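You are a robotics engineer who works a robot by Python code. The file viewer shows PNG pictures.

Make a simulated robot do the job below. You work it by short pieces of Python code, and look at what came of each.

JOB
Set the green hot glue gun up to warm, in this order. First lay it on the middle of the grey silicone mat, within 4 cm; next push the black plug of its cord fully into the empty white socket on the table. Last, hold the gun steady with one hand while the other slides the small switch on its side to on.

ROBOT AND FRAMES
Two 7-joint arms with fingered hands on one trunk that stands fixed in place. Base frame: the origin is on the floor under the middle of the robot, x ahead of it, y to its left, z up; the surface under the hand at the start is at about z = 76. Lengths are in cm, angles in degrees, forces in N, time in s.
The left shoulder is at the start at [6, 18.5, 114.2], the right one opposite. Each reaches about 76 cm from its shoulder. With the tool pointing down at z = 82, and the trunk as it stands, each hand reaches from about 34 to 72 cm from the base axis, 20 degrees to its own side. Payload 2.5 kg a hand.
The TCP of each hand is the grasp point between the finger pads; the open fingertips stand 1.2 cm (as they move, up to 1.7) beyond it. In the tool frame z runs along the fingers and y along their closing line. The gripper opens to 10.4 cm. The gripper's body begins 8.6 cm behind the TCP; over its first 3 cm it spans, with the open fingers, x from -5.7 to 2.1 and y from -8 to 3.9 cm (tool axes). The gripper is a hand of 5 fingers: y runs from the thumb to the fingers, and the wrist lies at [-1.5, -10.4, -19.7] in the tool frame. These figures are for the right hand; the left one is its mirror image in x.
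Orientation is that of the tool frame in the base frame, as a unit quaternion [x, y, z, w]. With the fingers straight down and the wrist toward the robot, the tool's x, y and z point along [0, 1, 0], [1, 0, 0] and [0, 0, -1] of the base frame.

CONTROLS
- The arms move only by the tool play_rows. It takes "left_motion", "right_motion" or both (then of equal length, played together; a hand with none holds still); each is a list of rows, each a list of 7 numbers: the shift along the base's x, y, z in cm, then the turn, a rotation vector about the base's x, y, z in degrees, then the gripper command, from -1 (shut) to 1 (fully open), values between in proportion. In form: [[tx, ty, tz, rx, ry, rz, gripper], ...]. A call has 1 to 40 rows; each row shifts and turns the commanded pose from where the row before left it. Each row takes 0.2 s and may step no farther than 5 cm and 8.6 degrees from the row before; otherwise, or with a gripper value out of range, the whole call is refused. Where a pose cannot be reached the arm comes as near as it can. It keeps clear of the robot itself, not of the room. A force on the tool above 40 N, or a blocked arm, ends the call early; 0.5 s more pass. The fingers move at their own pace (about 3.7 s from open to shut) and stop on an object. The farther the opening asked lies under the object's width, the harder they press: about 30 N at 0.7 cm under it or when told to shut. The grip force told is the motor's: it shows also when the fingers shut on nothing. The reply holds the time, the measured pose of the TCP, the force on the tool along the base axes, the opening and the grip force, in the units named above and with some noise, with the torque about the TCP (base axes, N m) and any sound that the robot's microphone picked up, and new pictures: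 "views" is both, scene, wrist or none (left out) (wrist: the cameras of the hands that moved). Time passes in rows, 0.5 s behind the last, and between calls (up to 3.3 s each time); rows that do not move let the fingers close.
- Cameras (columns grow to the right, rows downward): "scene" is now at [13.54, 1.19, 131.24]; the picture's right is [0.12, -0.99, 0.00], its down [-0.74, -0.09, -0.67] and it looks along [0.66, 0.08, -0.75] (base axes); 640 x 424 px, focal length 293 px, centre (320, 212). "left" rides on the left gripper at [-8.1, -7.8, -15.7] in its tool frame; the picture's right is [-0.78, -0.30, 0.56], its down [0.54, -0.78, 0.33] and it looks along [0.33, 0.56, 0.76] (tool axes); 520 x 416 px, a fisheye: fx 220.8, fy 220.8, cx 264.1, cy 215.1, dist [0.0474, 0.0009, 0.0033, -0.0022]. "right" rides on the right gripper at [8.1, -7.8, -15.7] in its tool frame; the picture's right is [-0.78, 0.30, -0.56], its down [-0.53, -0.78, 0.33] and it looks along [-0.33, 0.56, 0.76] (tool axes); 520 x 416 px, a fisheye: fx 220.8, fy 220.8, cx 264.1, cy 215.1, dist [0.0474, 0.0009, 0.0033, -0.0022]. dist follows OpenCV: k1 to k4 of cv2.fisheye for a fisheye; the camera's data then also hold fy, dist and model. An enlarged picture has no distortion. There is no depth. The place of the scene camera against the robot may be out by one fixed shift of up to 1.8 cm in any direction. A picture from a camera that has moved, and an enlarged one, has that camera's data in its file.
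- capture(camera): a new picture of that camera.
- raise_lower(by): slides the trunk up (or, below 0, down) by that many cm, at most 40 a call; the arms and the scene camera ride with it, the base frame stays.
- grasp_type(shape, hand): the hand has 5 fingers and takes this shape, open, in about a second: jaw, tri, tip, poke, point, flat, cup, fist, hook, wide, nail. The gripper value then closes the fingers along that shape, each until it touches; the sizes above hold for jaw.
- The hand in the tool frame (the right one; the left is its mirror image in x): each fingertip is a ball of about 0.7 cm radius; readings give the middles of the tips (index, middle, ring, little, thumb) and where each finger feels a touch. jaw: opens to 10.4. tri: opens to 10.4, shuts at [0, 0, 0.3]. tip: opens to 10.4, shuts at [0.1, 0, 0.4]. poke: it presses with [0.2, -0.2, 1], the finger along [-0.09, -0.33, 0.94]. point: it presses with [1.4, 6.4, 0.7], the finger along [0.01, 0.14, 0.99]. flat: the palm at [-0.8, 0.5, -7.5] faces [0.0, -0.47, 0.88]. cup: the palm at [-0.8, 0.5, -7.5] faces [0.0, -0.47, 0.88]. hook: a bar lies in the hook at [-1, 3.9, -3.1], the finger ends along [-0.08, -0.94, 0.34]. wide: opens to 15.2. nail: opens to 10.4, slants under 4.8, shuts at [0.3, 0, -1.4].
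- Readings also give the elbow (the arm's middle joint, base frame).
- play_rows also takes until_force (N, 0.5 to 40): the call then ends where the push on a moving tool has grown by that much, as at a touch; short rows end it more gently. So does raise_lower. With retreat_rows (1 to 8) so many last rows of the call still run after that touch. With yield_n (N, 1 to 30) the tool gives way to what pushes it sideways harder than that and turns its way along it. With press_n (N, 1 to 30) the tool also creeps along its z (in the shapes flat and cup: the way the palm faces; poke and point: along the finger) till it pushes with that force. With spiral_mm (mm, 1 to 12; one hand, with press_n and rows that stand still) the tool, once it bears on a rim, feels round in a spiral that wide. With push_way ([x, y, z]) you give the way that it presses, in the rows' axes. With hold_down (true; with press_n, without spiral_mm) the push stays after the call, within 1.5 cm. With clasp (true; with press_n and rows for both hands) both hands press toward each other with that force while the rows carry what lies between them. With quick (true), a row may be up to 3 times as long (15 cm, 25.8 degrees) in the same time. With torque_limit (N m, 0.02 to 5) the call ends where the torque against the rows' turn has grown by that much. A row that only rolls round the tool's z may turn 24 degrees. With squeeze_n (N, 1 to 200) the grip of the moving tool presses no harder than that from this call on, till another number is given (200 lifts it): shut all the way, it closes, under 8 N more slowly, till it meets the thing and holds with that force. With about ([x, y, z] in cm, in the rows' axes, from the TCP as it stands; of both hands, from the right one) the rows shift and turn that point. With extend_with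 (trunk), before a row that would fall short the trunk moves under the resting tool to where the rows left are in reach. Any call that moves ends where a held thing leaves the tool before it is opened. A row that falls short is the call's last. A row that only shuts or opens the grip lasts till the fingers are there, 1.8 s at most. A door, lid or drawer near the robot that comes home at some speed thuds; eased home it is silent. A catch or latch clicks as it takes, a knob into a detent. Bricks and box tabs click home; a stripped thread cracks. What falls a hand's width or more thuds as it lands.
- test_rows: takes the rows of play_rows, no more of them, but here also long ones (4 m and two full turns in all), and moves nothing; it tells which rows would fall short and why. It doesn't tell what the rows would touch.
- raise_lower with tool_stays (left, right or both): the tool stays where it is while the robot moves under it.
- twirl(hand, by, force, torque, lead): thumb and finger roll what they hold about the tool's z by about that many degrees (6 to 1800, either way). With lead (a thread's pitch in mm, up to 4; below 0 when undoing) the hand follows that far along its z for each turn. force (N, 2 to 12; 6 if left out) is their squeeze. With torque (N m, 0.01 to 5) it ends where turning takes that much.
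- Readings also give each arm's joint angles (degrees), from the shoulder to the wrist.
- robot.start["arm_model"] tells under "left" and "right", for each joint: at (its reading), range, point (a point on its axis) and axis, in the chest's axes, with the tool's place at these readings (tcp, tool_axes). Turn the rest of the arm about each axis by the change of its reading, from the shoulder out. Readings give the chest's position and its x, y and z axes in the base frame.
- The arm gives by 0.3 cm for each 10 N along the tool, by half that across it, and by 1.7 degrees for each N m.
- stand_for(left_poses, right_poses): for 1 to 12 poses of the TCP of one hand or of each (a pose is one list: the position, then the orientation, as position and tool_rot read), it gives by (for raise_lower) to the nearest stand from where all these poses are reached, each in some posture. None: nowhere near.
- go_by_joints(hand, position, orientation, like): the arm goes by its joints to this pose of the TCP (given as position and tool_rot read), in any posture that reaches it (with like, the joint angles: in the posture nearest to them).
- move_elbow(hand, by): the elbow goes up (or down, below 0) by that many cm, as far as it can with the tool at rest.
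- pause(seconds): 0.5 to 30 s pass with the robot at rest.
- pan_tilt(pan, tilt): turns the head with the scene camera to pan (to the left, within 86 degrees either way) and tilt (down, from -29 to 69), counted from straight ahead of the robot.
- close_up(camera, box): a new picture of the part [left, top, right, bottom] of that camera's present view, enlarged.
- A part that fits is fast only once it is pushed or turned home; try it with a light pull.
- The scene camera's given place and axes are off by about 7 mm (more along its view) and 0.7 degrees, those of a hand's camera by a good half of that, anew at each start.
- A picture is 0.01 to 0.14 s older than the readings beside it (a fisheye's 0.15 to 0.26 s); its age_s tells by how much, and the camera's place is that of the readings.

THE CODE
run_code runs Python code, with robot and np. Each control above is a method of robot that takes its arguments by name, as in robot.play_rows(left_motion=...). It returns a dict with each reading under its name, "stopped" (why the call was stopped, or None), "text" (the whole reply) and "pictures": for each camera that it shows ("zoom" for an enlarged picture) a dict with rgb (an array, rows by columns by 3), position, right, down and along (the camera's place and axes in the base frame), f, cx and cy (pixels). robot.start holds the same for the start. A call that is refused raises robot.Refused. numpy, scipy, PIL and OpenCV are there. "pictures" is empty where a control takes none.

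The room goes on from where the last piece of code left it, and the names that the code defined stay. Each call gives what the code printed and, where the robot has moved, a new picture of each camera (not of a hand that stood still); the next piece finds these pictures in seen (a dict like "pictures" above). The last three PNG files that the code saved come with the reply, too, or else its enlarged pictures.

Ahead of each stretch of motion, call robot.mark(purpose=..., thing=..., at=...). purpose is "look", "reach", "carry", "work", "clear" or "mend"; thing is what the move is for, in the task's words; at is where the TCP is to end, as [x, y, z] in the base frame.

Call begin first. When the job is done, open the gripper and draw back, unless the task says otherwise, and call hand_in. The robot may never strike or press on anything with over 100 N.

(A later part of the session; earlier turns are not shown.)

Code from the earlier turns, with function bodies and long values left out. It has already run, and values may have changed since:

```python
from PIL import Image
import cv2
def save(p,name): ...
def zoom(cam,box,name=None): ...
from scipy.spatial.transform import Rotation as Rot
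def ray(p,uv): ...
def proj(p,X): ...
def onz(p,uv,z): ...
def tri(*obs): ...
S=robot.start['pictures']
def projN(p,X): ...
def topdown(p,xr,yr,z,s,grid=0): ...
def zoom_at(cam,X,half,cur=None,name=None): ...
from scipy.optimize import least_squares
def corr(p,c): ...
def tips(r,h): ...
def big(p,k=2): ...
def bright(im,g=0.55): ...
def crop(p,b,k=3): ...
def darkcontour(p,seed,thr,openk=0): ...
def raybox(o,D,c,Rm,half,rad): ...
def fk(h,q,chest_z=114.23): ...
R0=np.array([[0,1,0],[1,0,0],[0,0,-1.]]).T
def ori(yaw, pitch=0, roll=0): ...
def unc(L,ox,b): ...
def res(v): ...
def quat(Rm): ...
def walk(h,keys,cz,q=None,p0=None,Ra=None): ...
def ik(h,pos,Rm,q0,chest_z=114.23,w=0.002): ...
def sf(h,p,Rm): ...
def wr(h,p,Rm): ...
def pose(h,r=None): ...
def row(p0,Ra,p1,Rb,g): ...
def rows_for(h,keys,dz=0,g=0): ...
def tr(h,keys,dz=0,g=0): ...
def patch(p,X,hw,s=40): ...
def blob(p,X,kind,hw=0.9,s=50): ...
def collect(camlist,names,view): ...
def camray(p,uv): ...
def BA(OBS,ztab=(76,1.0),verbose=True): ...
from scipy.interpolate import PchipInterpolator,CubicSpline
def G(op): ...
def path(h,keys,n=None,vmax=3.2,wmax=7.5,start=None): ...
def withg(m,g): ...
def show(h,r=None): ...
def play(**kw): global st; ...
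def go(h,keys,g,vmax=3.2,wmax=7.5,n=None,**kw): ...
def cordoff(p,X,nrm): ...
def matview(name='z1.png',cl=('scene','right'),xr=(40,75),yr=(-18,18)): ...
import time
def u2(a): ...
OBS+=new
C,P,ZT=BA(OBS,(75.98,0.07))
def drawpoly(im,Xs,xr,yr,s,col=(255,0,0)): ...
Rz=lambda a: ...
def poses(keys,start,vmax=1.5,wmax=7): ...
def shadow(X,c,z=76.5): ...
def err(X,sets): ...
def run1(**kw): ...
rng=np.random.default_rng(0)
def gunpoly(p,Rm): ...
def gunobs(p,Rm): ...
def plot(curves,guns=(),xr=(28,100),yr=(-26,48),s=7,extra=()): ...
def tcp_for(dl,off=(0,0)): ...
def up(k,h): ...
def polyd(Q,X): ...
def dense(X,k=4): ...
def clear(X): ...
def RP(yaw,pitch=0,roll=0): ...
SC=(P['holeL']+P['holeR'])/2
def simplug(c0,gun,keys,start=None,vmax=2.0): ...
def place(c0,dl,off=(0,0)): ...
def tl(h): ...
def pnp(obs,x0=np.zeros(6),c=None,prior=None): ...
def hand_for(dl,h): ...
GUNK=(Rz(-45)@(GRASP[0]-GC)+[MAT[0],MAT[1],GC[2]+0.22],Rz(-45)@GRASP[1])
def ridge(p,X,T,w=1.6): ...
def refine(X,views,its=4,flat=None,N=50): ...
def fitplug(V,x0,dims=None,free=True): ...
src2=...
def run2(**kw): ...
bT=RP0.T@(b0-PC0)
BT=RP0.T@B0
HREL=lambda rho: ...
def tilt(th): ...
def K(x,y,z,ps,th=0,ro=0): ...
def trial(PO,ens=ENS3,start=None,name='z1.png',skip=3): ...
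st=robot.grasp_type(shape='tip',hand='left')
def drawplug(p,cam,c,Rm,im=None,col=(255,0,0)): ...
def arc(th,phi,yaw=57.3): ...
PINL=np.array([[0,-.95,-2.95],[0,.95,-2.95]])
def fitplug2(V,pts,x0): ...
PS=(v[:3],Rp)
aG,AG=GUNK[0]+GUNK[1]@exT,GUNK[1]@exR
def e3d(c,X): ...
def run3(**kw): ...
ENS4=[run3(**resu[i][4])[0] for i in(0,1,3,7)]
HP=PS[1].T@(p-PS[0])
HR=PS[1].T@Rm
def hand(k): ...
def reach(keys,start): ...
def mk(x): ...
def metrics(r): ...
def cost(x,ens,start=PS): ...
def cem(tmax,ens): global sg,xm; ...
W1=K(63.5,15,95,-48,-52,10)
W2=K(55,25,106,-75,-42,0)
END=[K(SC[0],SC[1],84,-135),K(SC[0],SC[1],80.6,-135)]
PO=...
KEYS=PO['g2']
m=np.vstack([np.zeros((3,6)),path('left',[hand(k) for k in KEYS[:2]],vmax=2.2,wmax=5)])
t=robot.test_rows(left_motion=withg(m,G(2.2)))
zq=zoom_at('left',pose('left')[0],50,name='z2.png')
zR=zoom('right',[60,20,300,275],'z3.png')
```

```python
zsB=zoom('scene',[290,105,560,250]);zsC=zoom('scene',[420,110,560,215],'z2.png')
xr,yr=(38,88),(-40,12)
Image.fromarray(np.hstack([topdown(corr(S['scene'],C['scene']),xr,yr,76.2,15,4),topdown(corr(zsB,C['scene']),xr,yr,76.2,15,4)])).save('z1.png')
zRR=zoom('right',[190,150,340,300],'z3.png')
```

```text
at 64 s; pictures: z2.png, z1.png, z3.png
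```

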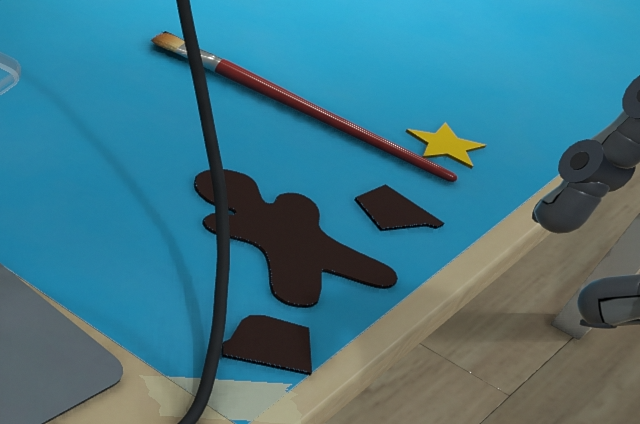

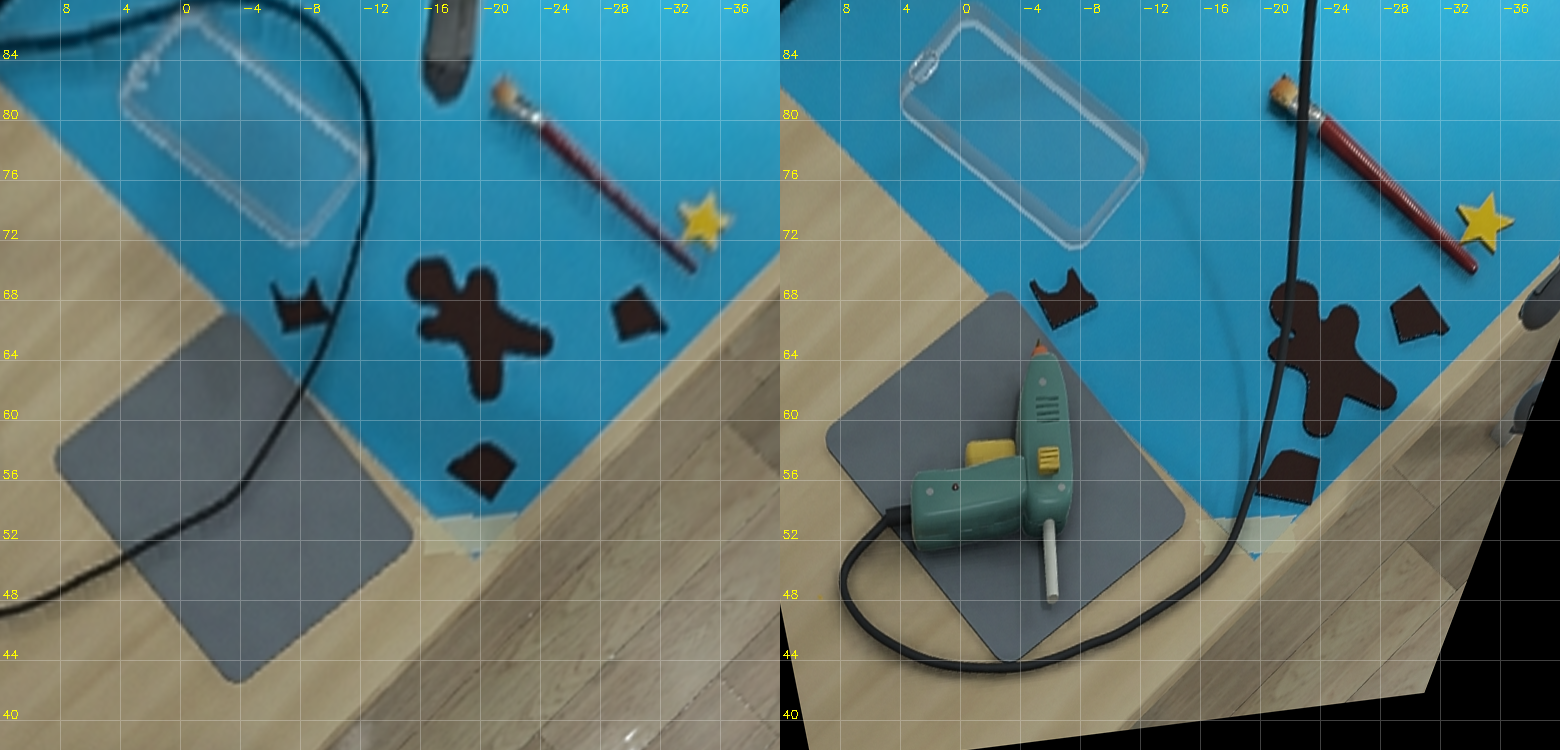

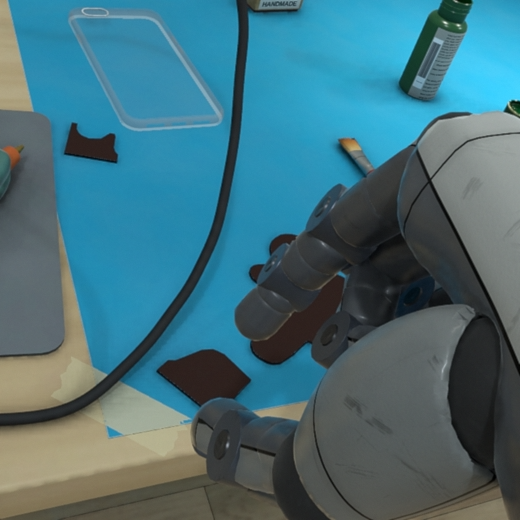

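```python
qL=corr(zq,C['left']);p,Rm=pose('left');Rp=Rm@HR.T;c0_=p-Rp@HP
v,e=fitplug2([(qL,[(173,245),(185,213),(210,175),(235,138),(252,131),(310,129),(378,220),(398,265),(403,295),(392,315),(368,338),(345,360),(200,360),(185,315),(174,272)])],
[(qL,(434,295),PINL[0],1.5),(qL,(393,205),PINL[1],1.5)],np.r_[c0_,Rot.from_matrix(Rp).as_euler('ZYX',degrees=True)])
print(v,e,c0_,Rot.from_matrix(Rp).as_euler('ZYX',degrees=True));PS2=(v[:3],RP(*v[3:]))
stage2=poses([KEYS[0],PS2],PS,2.0)
cl=robot.capture(camera='left')['pictures']['left'];csn=robot.capture(camera='scene')['pictures']['scene']
vw=[corr(csn,C['scene']),corr(zR,C['right']),corr(cl,C['left'])]
tr_=[[(333,192),(320,199),(314,209),(320,222),(338,234),(365,240),(395,239),(425,231),(450,220),(461,210),(465,190),(465,165),(462,135),(456,105),(448,75),(438,48),(425,22),(408,1)],
[(285,427),(258,432),(242,447),(247,470),(275,489),(320,498),(365,500),(392,496),(412,476),(430,448),(437,410),(436,365),(428,328),(412,295),(390,266),(368,246),(330,210),(290,163),(250,110),(200,52),(155,2)],
[(430,292),(416,302),(415,320),(432,334),(465,337),(495,327),(518,170),(503,146),(485,132),(470,131),(463,145),(457,163),(440,173),(400,182),(360,193),(320,207),(292,226)]]
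g=simplug(ENS4[3],GUNK,[KEYS[0],PS2],PS)[0].X
def fitcurve(g,vw,tr_,L=101.3):
    n=len(g);l=L/(n-1);rays=[(p['position'],np.array([ray(p,uv)[1] for uv in t])) for p,t in zip(vw,tr_)]
    for it in range(5):
        Xd=dense(g,8);idx=[np.linalg.norm(np.cross((Xd-o)[None],D[:,None]),axis=2).argmin(1) for o,D in rays]
        def f(x):
            X=np.vstack([g[0],x.reshape(-1,3),g[-1]]);Xd=dense(X,8)
            return np.concatenate([np.cross(Xd[i]-o,D).ravel() for (o,D),i in zip(rays,idx)]+[2*(np.linalg.norm(np.diff(X,axis=0),axis=1)-l),0.15*np.diff(X,3,axis=0).ravel(),3*np.maximum(76.35-X[:,2],0)])
        s=least_squares(f,g[1:-1].ravel());g=np.vstack([g[0],s.x.reshape(-1,3),g[-1]])
    return g
g=fitcurve(fitcurve(g,vw,tr_),vw,tr_);X64=refine(g,vw+[corr(zsB,C['scene']),corr(zRR,C['right'])],its=1,flat=lambda s:False);print(g.T,np.linalg.norm(np.diff(g,axis=0),axis=1).sum());X64=resample(g,50)
print([round(e3d(simplug(c,GUNK,[KEYS[0],PS2],PS)[0],X64),2) for c in ENS4])
Image.fromarray(plot([simplug(c,GUNK,[KEYS[0],PS2],PS)[0].X for c in ENS4],[gunpoly(*GUNK)],extra=[X64],s=10)).save('z1.png')
```

```text
[ 49.79  14.89 111.97 -72.38 -26.39  15.54] 0.02251288646444323 [ 50.01  14.89 112.  ] [-70.15 -34.87  15.05]
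[[ 51.85  50.2   46.65  44.43  43.29  43.26  43.9   45.27  47.03  49.11  51.95  55.39  58.72  61.69  64.02  65.85  67.6   69.34  70.16  69.48  67.5
   64.89  62.08  59.16  56.89  55.47  54.23  52.84  51.14]
 [  4.4    7.65   7.16   4.26   0.84  -2.76  -6.32  -9.69 -12.94 -16.01 -18.34 -18.96 -19.08 -18.73 -17.67 -16.42 -14.9  -13.28 -11.15  -8.95  -7.3
   -5.87  -4.16  -2.52  -0.39   2.14   4.99   8.29  11.67]
 [ 77.52  76.8   76.34  76.34  76.34  76.34  76.42  76.57  76.58  76.68  77.1   78.27  79.86  81.98  84.56  87.36  90.09  92.78  95.53  98.27 100.77
  102.83 104.34 105.76 107.71 110.02 112.11 113.32 112.85]] 102.31699851436782
[np.float64(3.09), np.float64(1.05), np.float64(1.71), np.float64(2.35)]
at 64 s; pictures: z1.png
```

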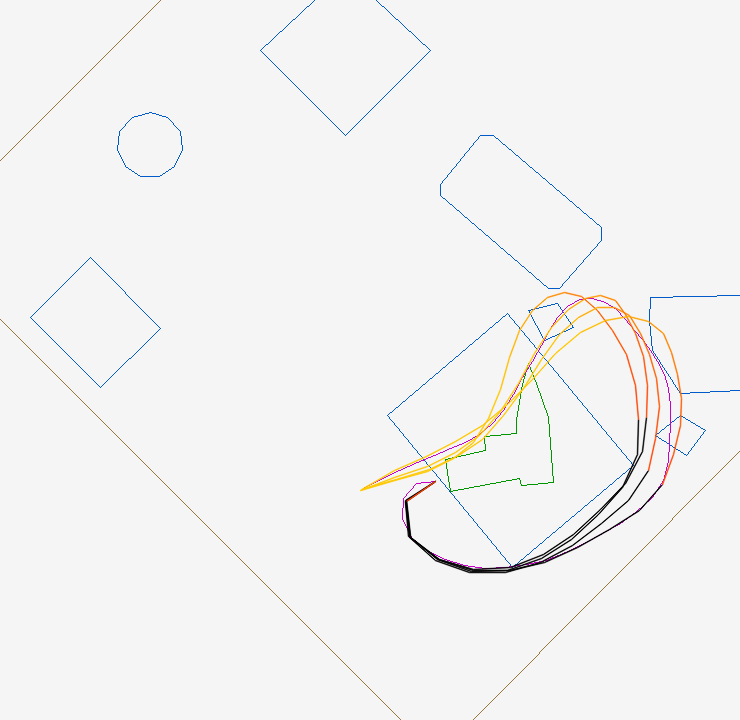

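```python
src3=src2.replace("kt=1.)","kt=1.,mum=None)").replace("s.mu=mu;","s.mu0=mu;s.mum=mum or mu;").replace("s.mu*(s.Nf*nd).sum()","(s.mu*s.Nf*nd).sum()").replace("R=s.R;X0=s.X;","R=s.R;X0=s.X;om=np.clip(0.5-polyd(MATP,X0)/3,0,1);s.mu=s.mu0+(s.mum-s.mu0)*om;zf=76.3+0.22*om;").replace("np.maximum(76.38-X[:,2],0)","np.maximum(zf+0.05-X[:,2],0)").replace("(X[:,2]<76.4)","(X[:,2]<zf+0.07)")
exec(src3,globals())
PS1=(PS[0],RP(-53,-40,0));stage2=poses([K(63.5,15,95,-50,-45,12),PS2],PS,2.0)
def run4(**kw):
    c,e1,e2,e3=run3(**kw)
    for q,Rq in stage2+stage2[-1:]*3: c.step(aG,AG,q+Rq@bT,Rq@BT)
    return c,e1,e2,e3,e3d(c,X64)
def tokw(x): return dict(EI=float(np.exp(x[0])),mu=float(np.exp(x[1])),mum=float(np.exp(x[2])),ke=float(np.exp(x[3])),kt=float(np.exp(x[4])),rest=float(min(1,x[5])),jf=float(max(0,x[6])*np.exp(x[0])))
pm=np.r_[np.log([6000,0.7,1.0,1.5,1]),0.97,0.005];ps=np.array([.3,.4,.4,.6,.4,.08,.01]);FIT=[];t0=time.time()
while time.time()-t0<260:
    Xs=pm+ps*rng.normal(size=(30,7));E=np.array([run4(**tokw(x))[1:] for x in Xs]);Js=E@[0.5,1,1.2,1.2];o=np.argsort(Js)[:7];FIT+=[(j,e,x) for j,e,x in zip(Js,E,Xs)]
    ps=0.7*ps+0.3*np.sqrt(((Xs[o]-pm)**2).mean(0));pm=Xs[o].mean(0)
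FIT.sort(key=lambda r:r[0]);print(len(FIT))
for r in FIT[:60:5]: print(round(r[0],2),r[1],{k:round(v,2) for k,v in tokw(r[2]).items()})
```

```text
390
2.25 [1.05 0.26 0.57 0.66] {'EI': 6263.98, 'mu': 0.81, 'mum': 1.06, 'ke': 1.32, 'kt': 0.49, 'rest': 1.0, 'jf': 102.55}
2.46 [0.53 0.62 0.37 0.94] {'EI': 6040.32, 'mu': 0.86, 'mum': 1.57, 'ke': 1.42, 'kt': 1.2, 'rest': 1.0, 'jf': 53.31}
2.5 [1.1  0.35 0.48 0.85] {'EI': 5390.43, 'mu': 0.93, 'mum': 1.02, 'ke': 1.96, 'kt': 0.93, 'rest': 1.0, 'jf': 146.42}
2.58 [1.12 0.31 0.58 0.85] {'EI': 5384.66, 'mu': 0.85, 'mum': 0.98, 'ke': 2.34, 'kt': 0.71, 'rest': 1.0, 'jf': 140.78}
2.65 [1.06 0.43 0.61 0.8 ] {'EI': 5975.94, 'mu': 0.89, 'mum': 1.19, 'ke': 1.35, 'kt': 1.15, 'rest': 0.98, 'jf': 154.14}
2.71 [0.76 0.32 0.48 1.2 ] {'EI': 6129.99, 'mu': 1.01, 'mum': 1.24, 'ke': 1.76, 'kt': 0.81, 'rest': 1.0, 'jf': 69.7}
2.75 [1.04 0.39 0.51 1.02] {'EI': 5682.83, 'mu': 1.06, 'mum': 1.17, 'ke': 2.11, 'kt': 1.7, 'rest': 1.0, 'jf': 125.38}
2.78 [1.24 0.25 0.59 1.  ] {'EI': 5621.16, 'mu': 0.89, 'mum': 0.93, 'ke': 2.05, 'kt': 1.36, 'rest': 1.0, 'jf': 77.24}
2.8 [1.24 0.47 0.66 0.76] {'EI': 6125.43, 'mu': 0.9, 'mum': 1.28, 'ke': 1.1, 'kt': 1.61, 'rest': 1.0, 'jf': 188.34}
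2.9 [1.31 0.26 0.42 1.23] {'EI': 5258.53, 'mu': 0.99, 'mum': 0.76, 'ke': 1.98, 'kt': 0.89, 'rest': 1.0, 'jf': 121.26}
2.95 [1.35 0.31 0.43 1.21] {'EI': 5472.32, 'mu': 0.89, 'mum': 0.81, 'ke': 1.92, 'kt': 1.03, 'rest': 1.0, 'jf': 46.29}
2.98 [1.06 0.31 0.53 1.25] {'EI': 5787.71, 'mu': 0.9, 'mum': 1.04, 'ke': 1.29, 'kt': 0.6, 'rest': 1.0, 'jf': 128.62}
at 64 s; pictures: none, as the robot has not moved
```

```python
ENS5=[run4(**tokw(FIT[i][2]))[0] for i in(0,2,5,10,20)]
GING=np.array([(69.3,-21),(64.5,-20.5),(59,-23),(61,-29),(68,-27)]);SCRAP2=np.array([(55.3,-19.8),(54.5,-23.5),(57.5,-24),(58,-21.7)])
p,Rm=pose('left');HP=PS2[1].T@(p-PS2[0]);HR=PS2[1].T@Rm
END=[K(SC[0],SC[1],84,-135,6),K(SC[0],SC[1],80.6,-135,6)]
PO={'g2':[K(49,33,103,-125,0,10),K(59,39,87,-150,6,0)]+END,
'dir':[K(58,30,100,-115,0,8)]+END,
'mid':[K(54,33,103,-120,0,8),K(62,38,88,-138,6)]+END,
'hi':[K(53,34,110,-115,0,8),K(61,39,93,-138,6)]+END,
'far':[K(50,38,106,-110,-5,8),K(58,42,90,-145,6)]+END,
'hi2':[K(58,32,112,-115,10,8),K(64,38,95,-135,10)]+END}
for n,keys in PO.items():
    M=np.array([metrics(simplug(c,GUNK,keys,PS2)) for c in ENS5]);print(n,'reach %.1f'%reach(keys,PS2).max(),'case',M[:,0],'scrap',M[:,1],'ging',M[:,2],'s2',M[:,3],'noz',M[:,5],M[:,6])
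rs=trial(PO,ENS5,PS2,skip=0)
```

```text
g2 reach 51.3 case [7.18 6.8  6.71 7.56 7.49] scrap [2.2  1.89 3.05 2.58 2.55] ging [3.74 3.41 3.62 4.19 4.  ] s2 [1.5  1.17 1.63 1.99 1.54] noz [ 0.37  0.61 -0.96 -0.44 -0.22] [0.18 0.15 0.18 0.16 0.15]
dir reach 51.3 case [2.21 2.25 2.4  2.45 2.53] scrap [-1.26 -1.28 -1.18 -1.03 -0.71] ging [3.71 3.27 3.5  3.99 3.92] s2 [1.39 0.95 1.59 1.94 1.51] noz [3.7  3.61 3.42 3.53 3.23] [ 0.01  0.    0.01 -0.02 -0.03]
mid reach 51.3 case [5.47 5.32 5.33 5.76 5.94] scrap [0.98 0.8  1.6  1.2  1.11] ging [3.74 3.41 3.62 4.19 4.  ] s2 [1.49 1.17 1.63 2.   1.54] noz [1.46 1.74 0.84 1.31 1.38] [0.14 0.11 0.13 0.11 0.1 ]
hi reach 51.3 case [6.04 5.21 6.91 6.54 6.09] scrap [1.25 0.52 1.96 1.66 1.34] ging [3.77 3.43 3.64 4.21 4.02] s2 [1.52 1.18 1.64 2.01 1.55] noz [1.2  2.   0.6  0.84 1.13] [0.17 0.09 0.15 0.16 0.14]
far reach 51.3 case [6.42 5.5  7.26 7.19 6.88] scrap [1.58 0.74 2.49 2.27 2.07] ging [3.79 3.45 3.66 4.24 4.04] s2 [1.53 1.19 1.66 2.04 1.56] noz [ 0.86  1.74 -0.22 -0.47  0.41] [0.17 0.1  0.16 0.17 0.15]
hi2 reach 51.3 case [5.65 4.89 5.59 6.02 5.61] scrap [0.93 0.24 1.42 1.19 0.9 ] ging [3.74 3.4  3.61 4.18 3.99] s2 [1.48 1.17 1.64 2.01 1.54] noz [1.58 2.24 1.08 1.25 1.54] [0.17 0.08 0.13 0.16 0.13]
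g2 reach 51.3 case [7.18 6.8  6.71 7.56 7.49] scrap [2.2  1.89 3.05 2.58 2.55] ging [0. 0. 0. 0. 0.] end scrap [2.2  1.89 3.22 2.58 2.55]
dir reach 51.3 case [2.21 2.25 2.4  2.45 2.53] scrap [-1.26 -1.28 -1.18 -1.03 -0.71] ging [-0.   -0.1  -0.07 -0.16 -0.04] end scrap [-0.78 -0.89 -0.52 -0.79 -0.62]
mid reach 51.3 case [5.47 5.32 5.33 5.76 5.94] scrap [0.98 0.8  1.6  1.2  1.11] ging [0. 0. 0. 0. 0.] end scrap [0.98 0.8  1.6  1.2  1.11]
hi reach 51.3 case [6.04 5.21 6.91 6.54 6.09] scrap [1.25 0.52 1.96 1.66 1.34] ging [0. 0. 0. 0. 0.] end scrap [1.25 0.52 1.96 1.66 1.34]
far reach 51.3 case [6.42 5.5  7.26 7.19 6.88] scrap [1.58 0.74 2.49 2.27 2.07] ging [0. 0. 0. 0. 0.] end scrap [1.58 0.74 2.49 2.27 2.07]
hi2 reach 51.3 case [5.65 4.89 5.59 6.02 5.61] scrap [0.93 0.24 1.42 1.19 0.9 ] ging [0. 0. 0. 0. 0.] end scrap [0.93 0.24 1.42 1.19 0.9 ]
at 64 s; pictures: z1.png
```

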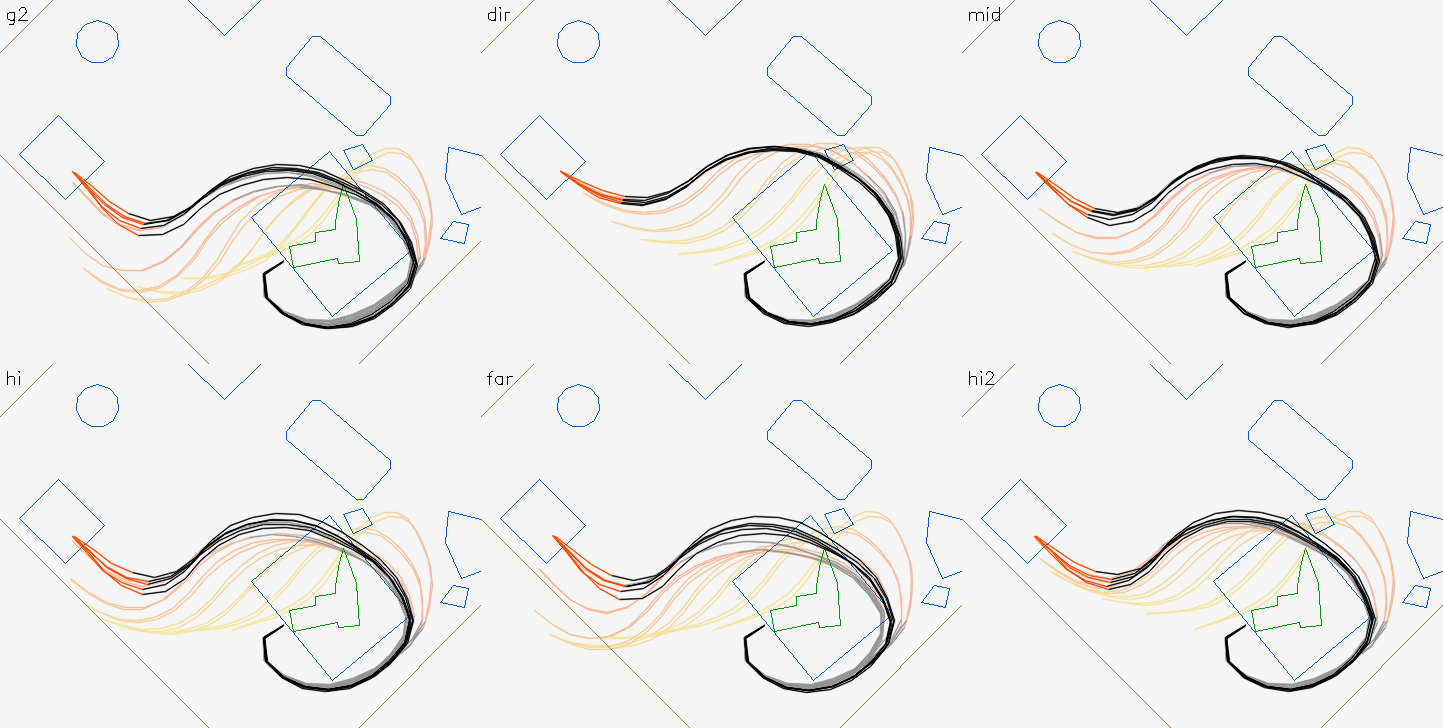

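```python
def path(h,keys,n=None,vmax=3.2,wmax=7.5,start=None,ramp=2.0):
    p0,Ra=start or pose(h);Ps=np.array([p0]+[k[0] for k in keys],float);Rs=Rot.from_matrix([Ra]+[k[1] for k in keys])
    d=[max(np.linalg.norm(Ps[i+1]-Ps[i])/vmax,np.degrees((Rs[i+1]*Rs[i].inv()).magnitude())/wmax,1e-3) for i in range(len(keys))]
    T=np.r_[0,np.cumsum(d)];fp=PchipInterpolator(T,Ps);Q=Rs.as_quat()
    for i in range(1,len(Q)):
        if Q[i]@Q[i-1]<0: Q[i]*=-1
    fq=PchipInterpolator(T,Q);N=n or int(np.ceil(T[-1]))+int(ramp)
    while True:
        k=np.arange(N)+0.5;w=np.minimum(1,np.minimum(k,N-k)/ramp);t=np.r_[0,np.cumsum(w)]/w.sum()*T[-1]
        pp=fp(t);rr=Rot.from_quat(fq(t));dp=np.diff(pp,axis=0);dr=np.degrees((rr[1:]*rr[:-1].inv()).as_rotvec())
        if np.linalg.norm(dp,axis=1).max()<4.9 and np.linalg.norm(dr,axis=1).max()<8.5: break
        N+=1
    return np.c_[dp,dr]
def go(h,keys,g,vmax=3.2,wmax=7.5,n=None,ramp=2.0,**kw):
    m=withg(path(h,keys,n,vmax,wmax,None,ramp),g)
    t=robot.test_rows(**{h+'_motion':m})
    if 'fall short' in t['text']: print(t['text']);raise RuntimeError('short')
    return play(**{h+'_motion':m},**kw)
W3=K(52,33,103,-123,0,9)
go('left',[hand(W3)],G(2.2),n=22,ramp=7)
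zq=zoom_at('left',pose('left')[0],50,name='z2.png');zR=zoom('right',[40,50,280,275],'z3.png')
```

```text
left t 68.7 stop: None pos [ 52.18  33.22 103.06] ypr [-27.8    8.9  -31.31] F [-0.4, 0.2, -1.0] M [0.02, -0.01, 0.0] open 2.81 grip 21.9 
  q [114.5, 67.4, -80.9, 95.5, 77.9, -73.2, -12.0] elbow [16.72, 42.93, 105.78] tips [[-0.08, 2.01, 0.39], [0.87, -0.18, -5.85], [2.5, -0.45, -6.59], [3.76, -0.5, -7.1], [-0.23, -2.29, 0.32]]
   left_touch : [[-0.12, 1.8, 0.42], None, None, None, [-0.25, -1.85, 0.3]]
   left joints allow a turn about the tool's z of : [90.0, -180.0]
at 69 s; pictures: scene, left, z2.png, z3.png
```

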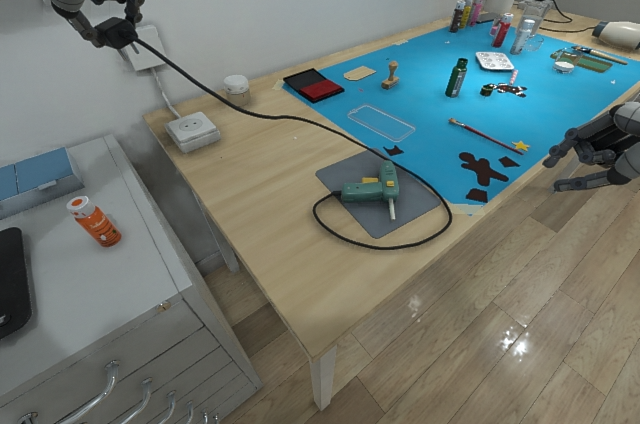

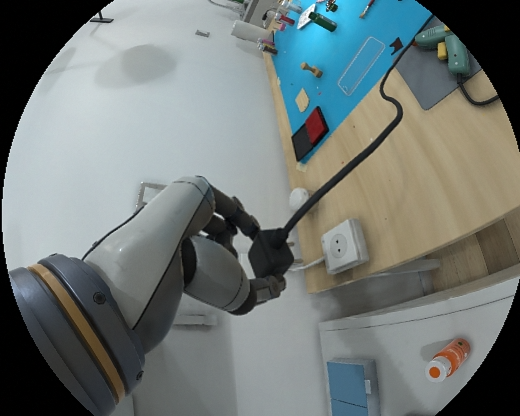

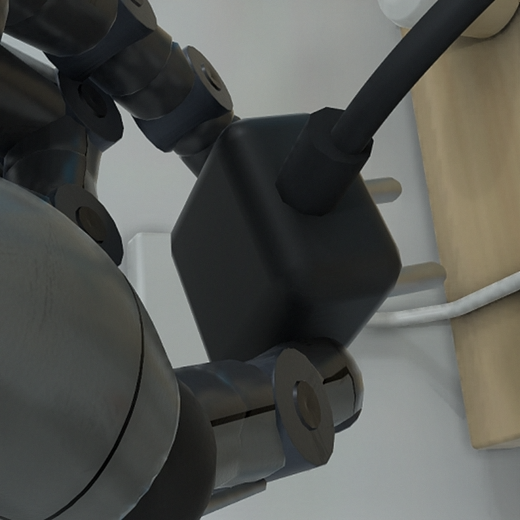

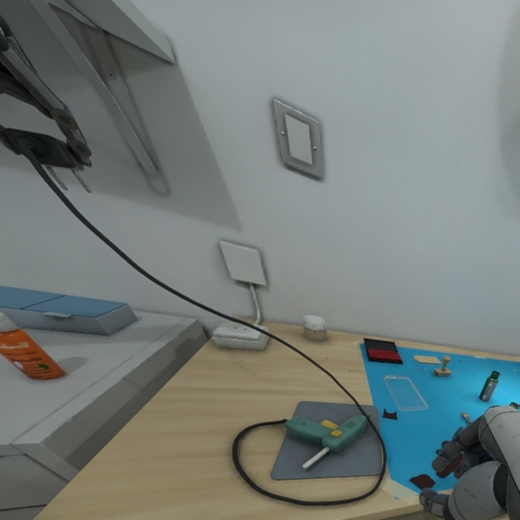

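```python
qL=corr(zq,C['left']);p,Rm=pose('left');Rp=Rm@HR.T;c0_=p-Rp@HP
v,e=fitplug2([(qL,[(171,240),(180,212),(200,177),(220,135),(238,119),(270,116),(375,210),(392,243),(401,266),(394,286),(372,315),(200,345),(185,305),(173,265)])],
[(qL,(433,274),PINL[0],1.5),(qL,(389,189),PINL[1],1.5)],np.r_[c0_,Rot.from_matrix(Rp).as_euler('ZYX',degrees=True)])
print(v,e,c0_,Rot.from_matrix(Rp).as_euler('ZYX',degrees=True));PS3=(v[:3],RP(*v[3:]))
ENS6=[simplug(c,GUNK,[PS3],PS2)[0] for c in ENS5]
cl=robot.capture(camera='left')['pictures']['left'];zsB=zoom('scene',[240,100,480,260]);zR=zoom('right',[95,140,245,275])
vw=[corr(zsB,C['scene']),corr(zR,C['right']),corr(cl,C['left'])]
X69=refine(ENS6[0].X,vw,its=6,flat=lambda s:0.1<s<0.35);print(X69[18:36].T);print([round(e3d(c,X69),2) for c in ENS6])
ims=[]
for q in vw:
    im=np.asarray(q['rgb']).astype(np.uint8).copy()
    for c in ENS6[:3]: cv2.polylines(im,[projN(q,c.X).astype(np.int32)],False,(255,0,0),1)
    cv2.polylines(im,[projN(q,X69).astype(np.int32)],False,(0,255,0),1);ims.append(cv2.resize(im,(int(im.shape[1]*480/im.shape[0]),480)))
Image.fromarray(np.hstack(ims)).save('z1.png')
```

```text
[  52.07   32.92  102.86 -120.26   -1.89   10.46] 0.0268440209256398 [ 51.93  33.09 102.84] [-122.72    0.31    9.34]
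[[ 52.1   54.06  55.86  57.55  59.18  60.96  62.81  64.5   65.83  66.24  66.1   65.45  64.61  63.85  63.18  62.55  61.9   61.11]
 [-15.88 -15.17 -14.1  -12.88 -11.57 -10.49  -9.55  -8.38  -6.84  -4.88  -2.9   -1.08   0.6    2.26   3.92   5.58   7.22   8.79]
 [ 76.31  76.28  76.27  76.29  76.37  76.52  76.77  77.12  77.55  78.07  78.72  79.5   80.41  81.44  82.52  83.62  84.73  85.85]]
[np.float64(3.2), np.float64(1.97), np.float64(1.5), np.float64(3.64), np.float64(3.88)]
at 69 s; pictures: z1.png
```

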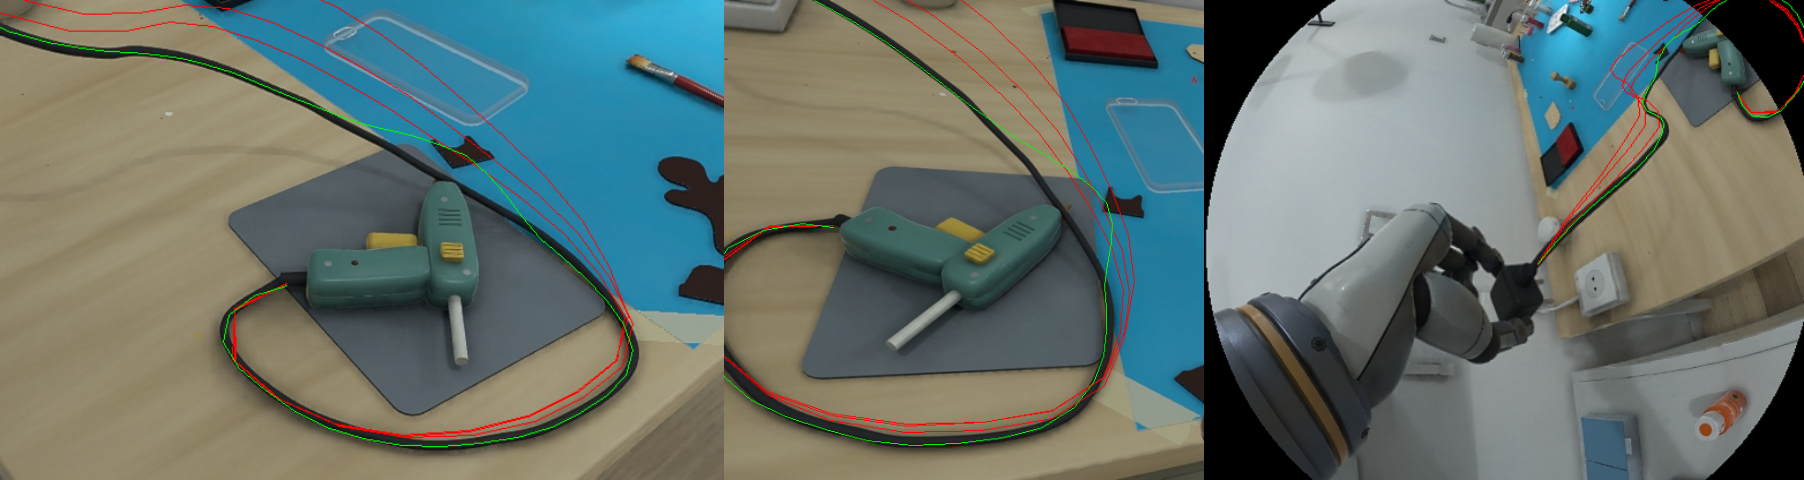

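```python
p,Rm=pose('left');HP=PS3[1].T@(p-PS3[0]);HR=PS3[1].T@Rm
print(HP,Rot.from_matrix(Rz(-90)@HR@R0.T).as_euler('ZXY',degrees=True))
for th in(0,3,6): print(th,[round(np.linalg.norm(wr('left',*hand(K(SC[0],SC[1],z,-135,th)))-[6,18.5,100.24]),2) for z in(84,80.6)])
W4=K(62,36,92,-127,3,3)
go('left',[hand(W4)],G(2.2),n=16,ramp=5)
zsB=zoom('scene',[320,125,440,205],'z2.png');zR=zoom('right',[150,160,230,230],'z3.png')
```

```text
[-0.31 -0.02  0.21] [-4.33 33.04  3.49]
0 [np.float64(52.83), np.float64(52.82)]
3 [np.float64(51.95), np.float64(51.97)]
6 [np.float64(51.1), np.float64(51.16)]
left t 72.2 stop: None pos [62.13 36.41 92.35] ypr [-39.71  -0.45 -36.36] F [0.0, 0.2, -0.6] M [0.01, 0.0, 0.01] open 2.8 grip 22.8 
  q [100.8, 55.6, -87.9, 70.7, 78.7, -54.3, -33.6] elbow [22.41, 39.38, 103.53] tips [[-0.08, 2.01, 0.39], [0.87, -0.18, -5.85], [2.5, -0.45, -6.59], [3.76, -0.5, -7.1], [-0.12, -2.32, 0.3]]
   left_touch : [[-0.05, 1.82, 0.42], None, None, None, [0.0, -1.79, 0.33]]
   left joints allow a turn about the tool's z of : [40.0, -150.0]
at 72 s; pictures: scene, left, z2.png, z3.png
```

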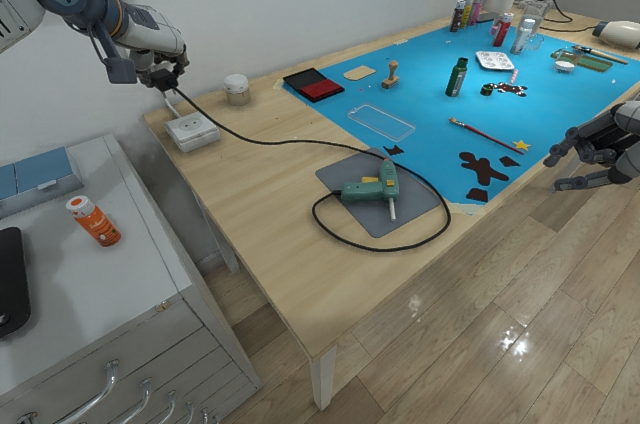

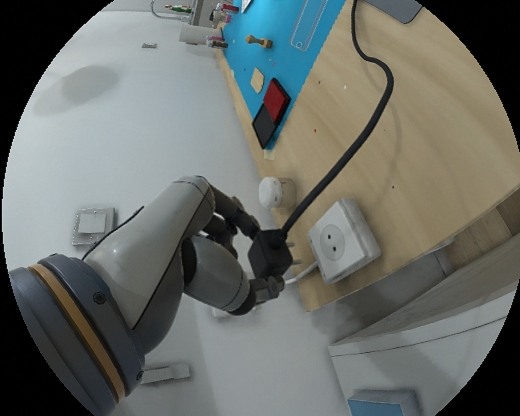

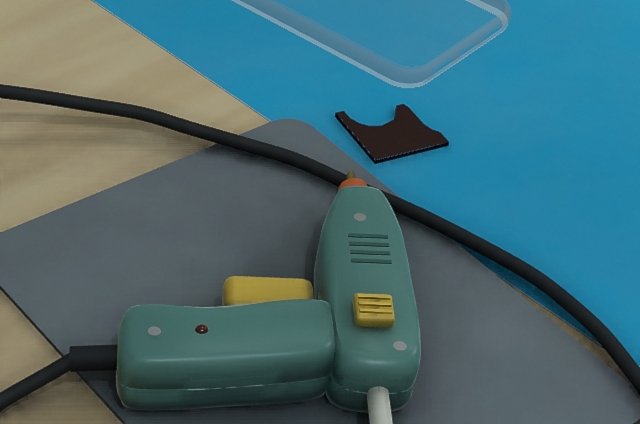

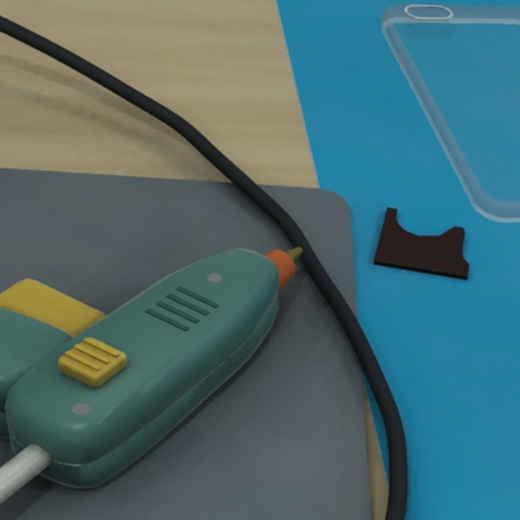

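```python
new=collect(['left'],['speck','brown','white','holeL','holeR'],4);OBS+=new
W5=K(SC[0],SC[1],83.3,-135,2)
go('left',[hand(K(SC[0]-0.8,SC[1]-0.3,85.5,-134,2)),hand(W5)],G(2.2),n=15,ramp=5)
X=SC+[0,0,1.5]
zq=zoom_at('left',X+[0,0,1],45,name='z1.png');zs_=zoom_at('scene',X,16,name='z2.png');zr_=zoom_at('right',X,13,name='z3.png')
```

```text
left t 75.5 stop: None pos [68.24 38.45 83.55] ypr [-49.41  -3.78 -34.75] F [1.2, -0.2, -0.6] M [-0.01, -0.02, 0.0] open 2.8 grip 22.3 
  q [88.2, 36.1, -78.5, 28.0, 96.3, -49.4, -74.2] elbow [28.89, 32.63, 100.18] tips [[-0.08, 2.01, 0.39], [0.87, -0.18, -5.85], [2.5, -0.45, -6.59], [3.76, -0.5, -7.1], [-0.12, -2.32, 0.3]]
   left_touch : [[-0.05, 1.81, 0.4], None, None, None, [-0.07, -1.81, 0.3]]
   left joints allow a turn about the tool's z of : [0.0, -10.0]
at 76 s; pictures: scene, left, z1.png, z2.png, z3.png
```

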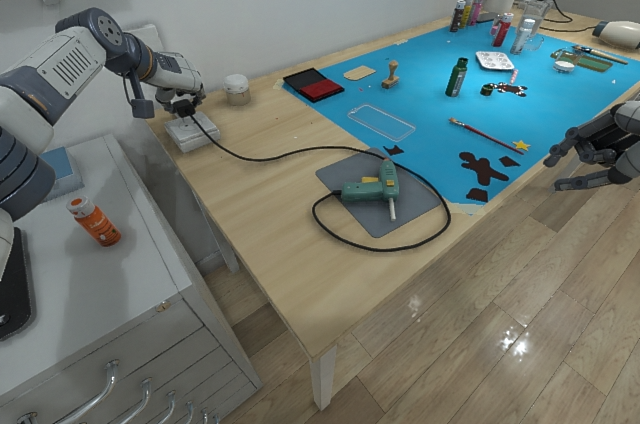

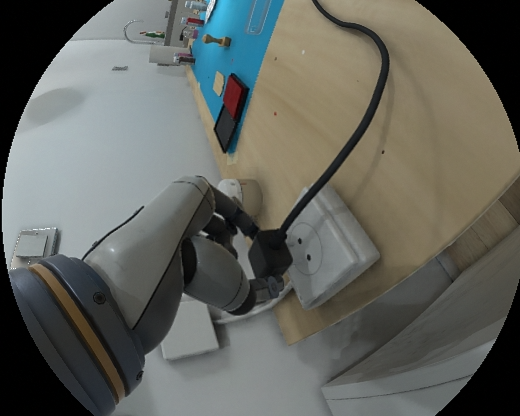

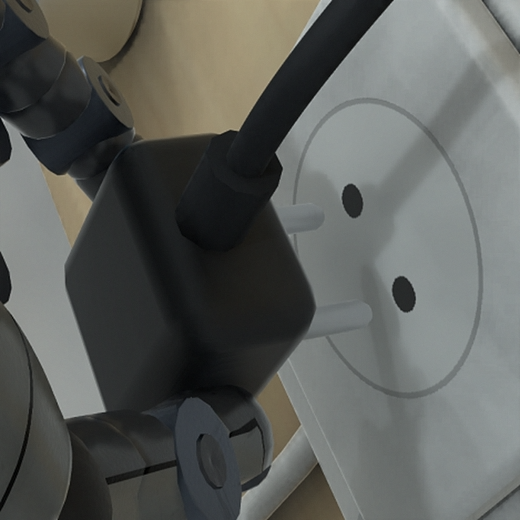

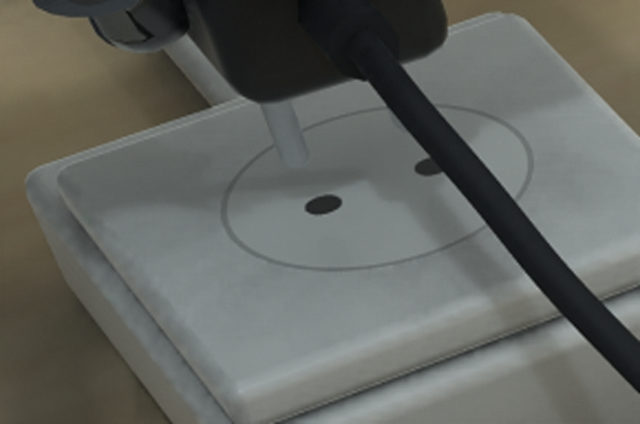

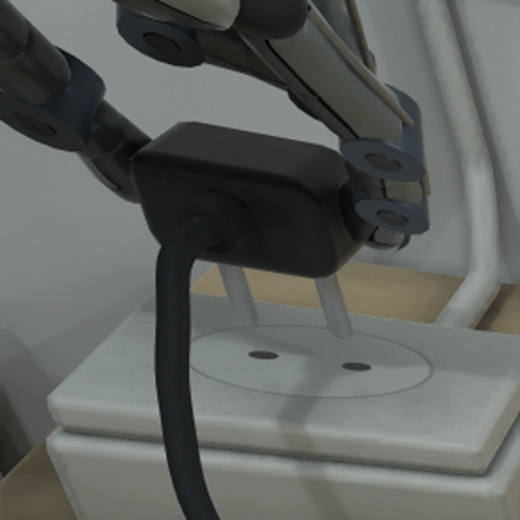

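```python
def anchor(p,cam,uvL,uvR):
    q=corr(p,C[cam]);sh=[]
    for n,uv in(('holeL',uvL),('holeR',uvR)):
        o,d=ray(q,uv);e=P[n]-o;sh.append(e-d*(e@d))
    print(cam,'shift',sh);q['position']=q['position']+np.mean(sh,0);return q
qL=anchor(zq,'left',(403.5,294),(352.5,201));qS=anchor(zs_,'scene',(323,205),(432,167));qR=anchor(zr_,'right',(263,355),(356.5,366.5))
print('pinL',tri((qL,(359,315)),(qS,(294,153)),(qR,(245,314))),'pinR',tri((qL,(313,216)),(qR,(341,328))),P['holeL'],P['holeR'])
v,e=fitplug2([(qL,[(65,273),(78,240),(100,190),(118,155),(140,140),(175,137),(205,134),(292,255),(312,300),(314,322),(300,348),(275,375),(100,395),(82,340),(68,298)]),
(qS,[(205,55),(228,85),(262,102),(300,94),(345,80),(420,57),(445,35)]),
(qR,[(131,160),(150,140),(190,121),(260,132),(320,143),(147,220),(260,268),(320,277),(350,257)])],
[(qL,(359,315),PINL[0],2),(qL,(313,216),PINL[1],2),(qS,(294,153),PINL[0],2),(qR,(245,314),PINL[0],2),(qR,(341,328),PINL[1],2)],np.r_[SC+[0,0,3.9],-135,2,0])
print(v,e);PS4=(v[:3],RP(*v[3:]));print(PINL@PS4[1].T+PS4[0])
p,Rm=pose('left');HP=PS4[1].T@(p-PS4[0]);HR=PS4[1].T@Rm
hy=np.degrees(np.arctan2(*(P['holeR']-P['holeL'])[1::-1]))-90;print(hy)
for th in(0,1,2,3): print(th,[round(np.linalg.norm(wr('left',*hand(K(SC[0],SC[1],z,hy,th)))-[6,18.5,100.24]),2) for z in(82.6,80.6)])
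```

```text
left shift [array([0., 0., 0.]), array([ 0.01, -0.  ,  0.01])]
scene shift [array([-0.  ,  0.02,  0.02]), array([0.01, 0.  , 0.02])]
right shift [array([-0.13, -0.01, -0.17]), array([-0.12, -0.01, -0.18])]
pinL (array([67.2 , 39.17, 80.35]), array([0.03, 0.02, 0.01])) pinR (array([68.53, 37.79, 80.3 ]), array([0.03, 0.03])) [67.17 38.98 79.42] [68.53 37.63 79.41]
[  67.95   38.45   83.25 -136.47   -0.32   -1.55] 0.032728774090617536
[[67.23 39.18 80.32]
 [68.54 37.8  80.27]]
-134.655924733626
0 [np.float64(51.85), np.float64(51.89)]
1 [np.float64(51.57), np.float64(51.62)]
2 [np.float64(51.29), np.float64(51.35)]
3 [np.float64(51.02), np.float64(51.08)]
at 76 s; pictures: none, as the robot has not moved
```

```python
robot.mark(purpose='work',thing='black plug into the white socket',at=hand(K(SC[0],SC[1],80.6,-135))[0].tolist())
go('left',[hand(K(SC[0],SC[1],82.8,-135)),hand(K(SC[0],SC[1],81.9,-135))],G(2.2),vmax=0.2,wmax=1.5,until_force=5)
zq=zoom_at('left',X,45,name='z1.png');zs_=zoom_at('scene',X,16,name='z2.png');zr_=zoom_at('right',X,13,name='z3.png')
```

```text
left t 77.7 stop: None pos [67.97 38.27 82.35] ypr [-47.07  -1.76 -35.44] F [-0.3, 0.6, 3.2] M [0.07, 0.01, -0.01] open 2.8 grip 22.3 
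  q [85.6, 39.3, -78.7, 34.4, 94.9, -45.5, -69.5] elbow [28.21, 34.01, 99.15] tips [[-0.08, 2.01, 0.39], [0.87, -0.18, -5.85], [2.5, -0.45, -6.59], [3.76, -0.5, -7.1], [-0.12, -2.32, 0.3]]
   left_touch : [[-0.14, 1.71, 0.41], None, None, None, [0.07, -1.81, 0.31]]
   left joints allow a turn about the tool's z of : [0.0, -10.0]
at 78 s; pictures: scene, left, z1.png, z2.png, z3.png
```

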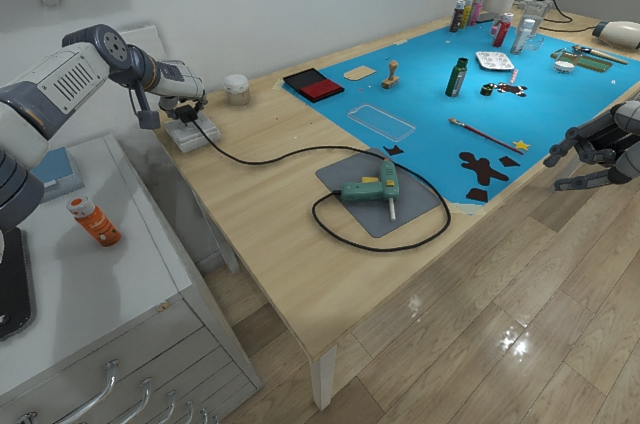

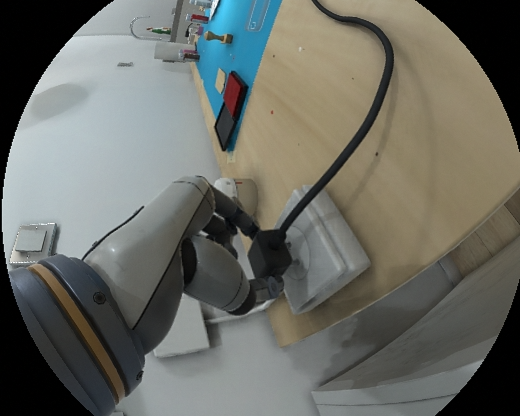

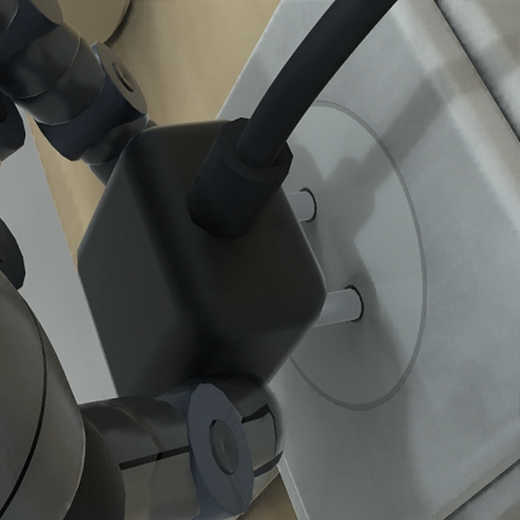

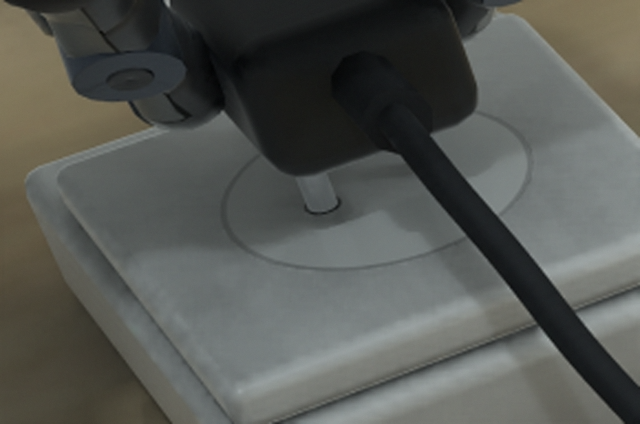

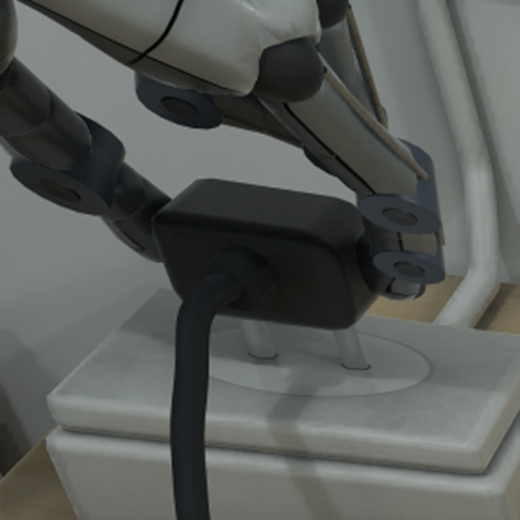

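```python
play(left_motion=[[0,0,-0.17,0,0,0,G(1.8)]]*12,until_force=22,squeeze_n=30)
zq=zoom_at('left',X,45,name='z1.png');zs_=zoom_at('scene',X-[0,0,1],16,name='z2.png');zr_=zoom_at('right',X,13,name='z3.png')
```

```text
left t 80.6 stop: None pos [67.99 38.31 81.31] ypr [-46.6   -1.25 -35.71] F [-5.3, 0.9, 16.8] M [0.08, 0.07, 0.08] open 2.64 grip 30.8 
  q [83.8, 39.4, -78.1, 34.9, 94.5, -43.5, -69.5] elbow [28.07, 34.43, 98.35] tips [[-0.03, 2.12, 0.37], [0.87, -0.18, -5.85], [2.5, -0.45, -6.59], [3.76, -0.5, -7.1], [0.15, -2.23, 0.25]]
   left_touch : [[0.03, 1.82, 0.45], None, None, None, [0.07, -1.82, 0.29]]
   left joints allow a turn about the tool's z of : [0.0, -10.0]
at 81 s; pictures: scene, left, z1.png, z2.png, z3.png
```

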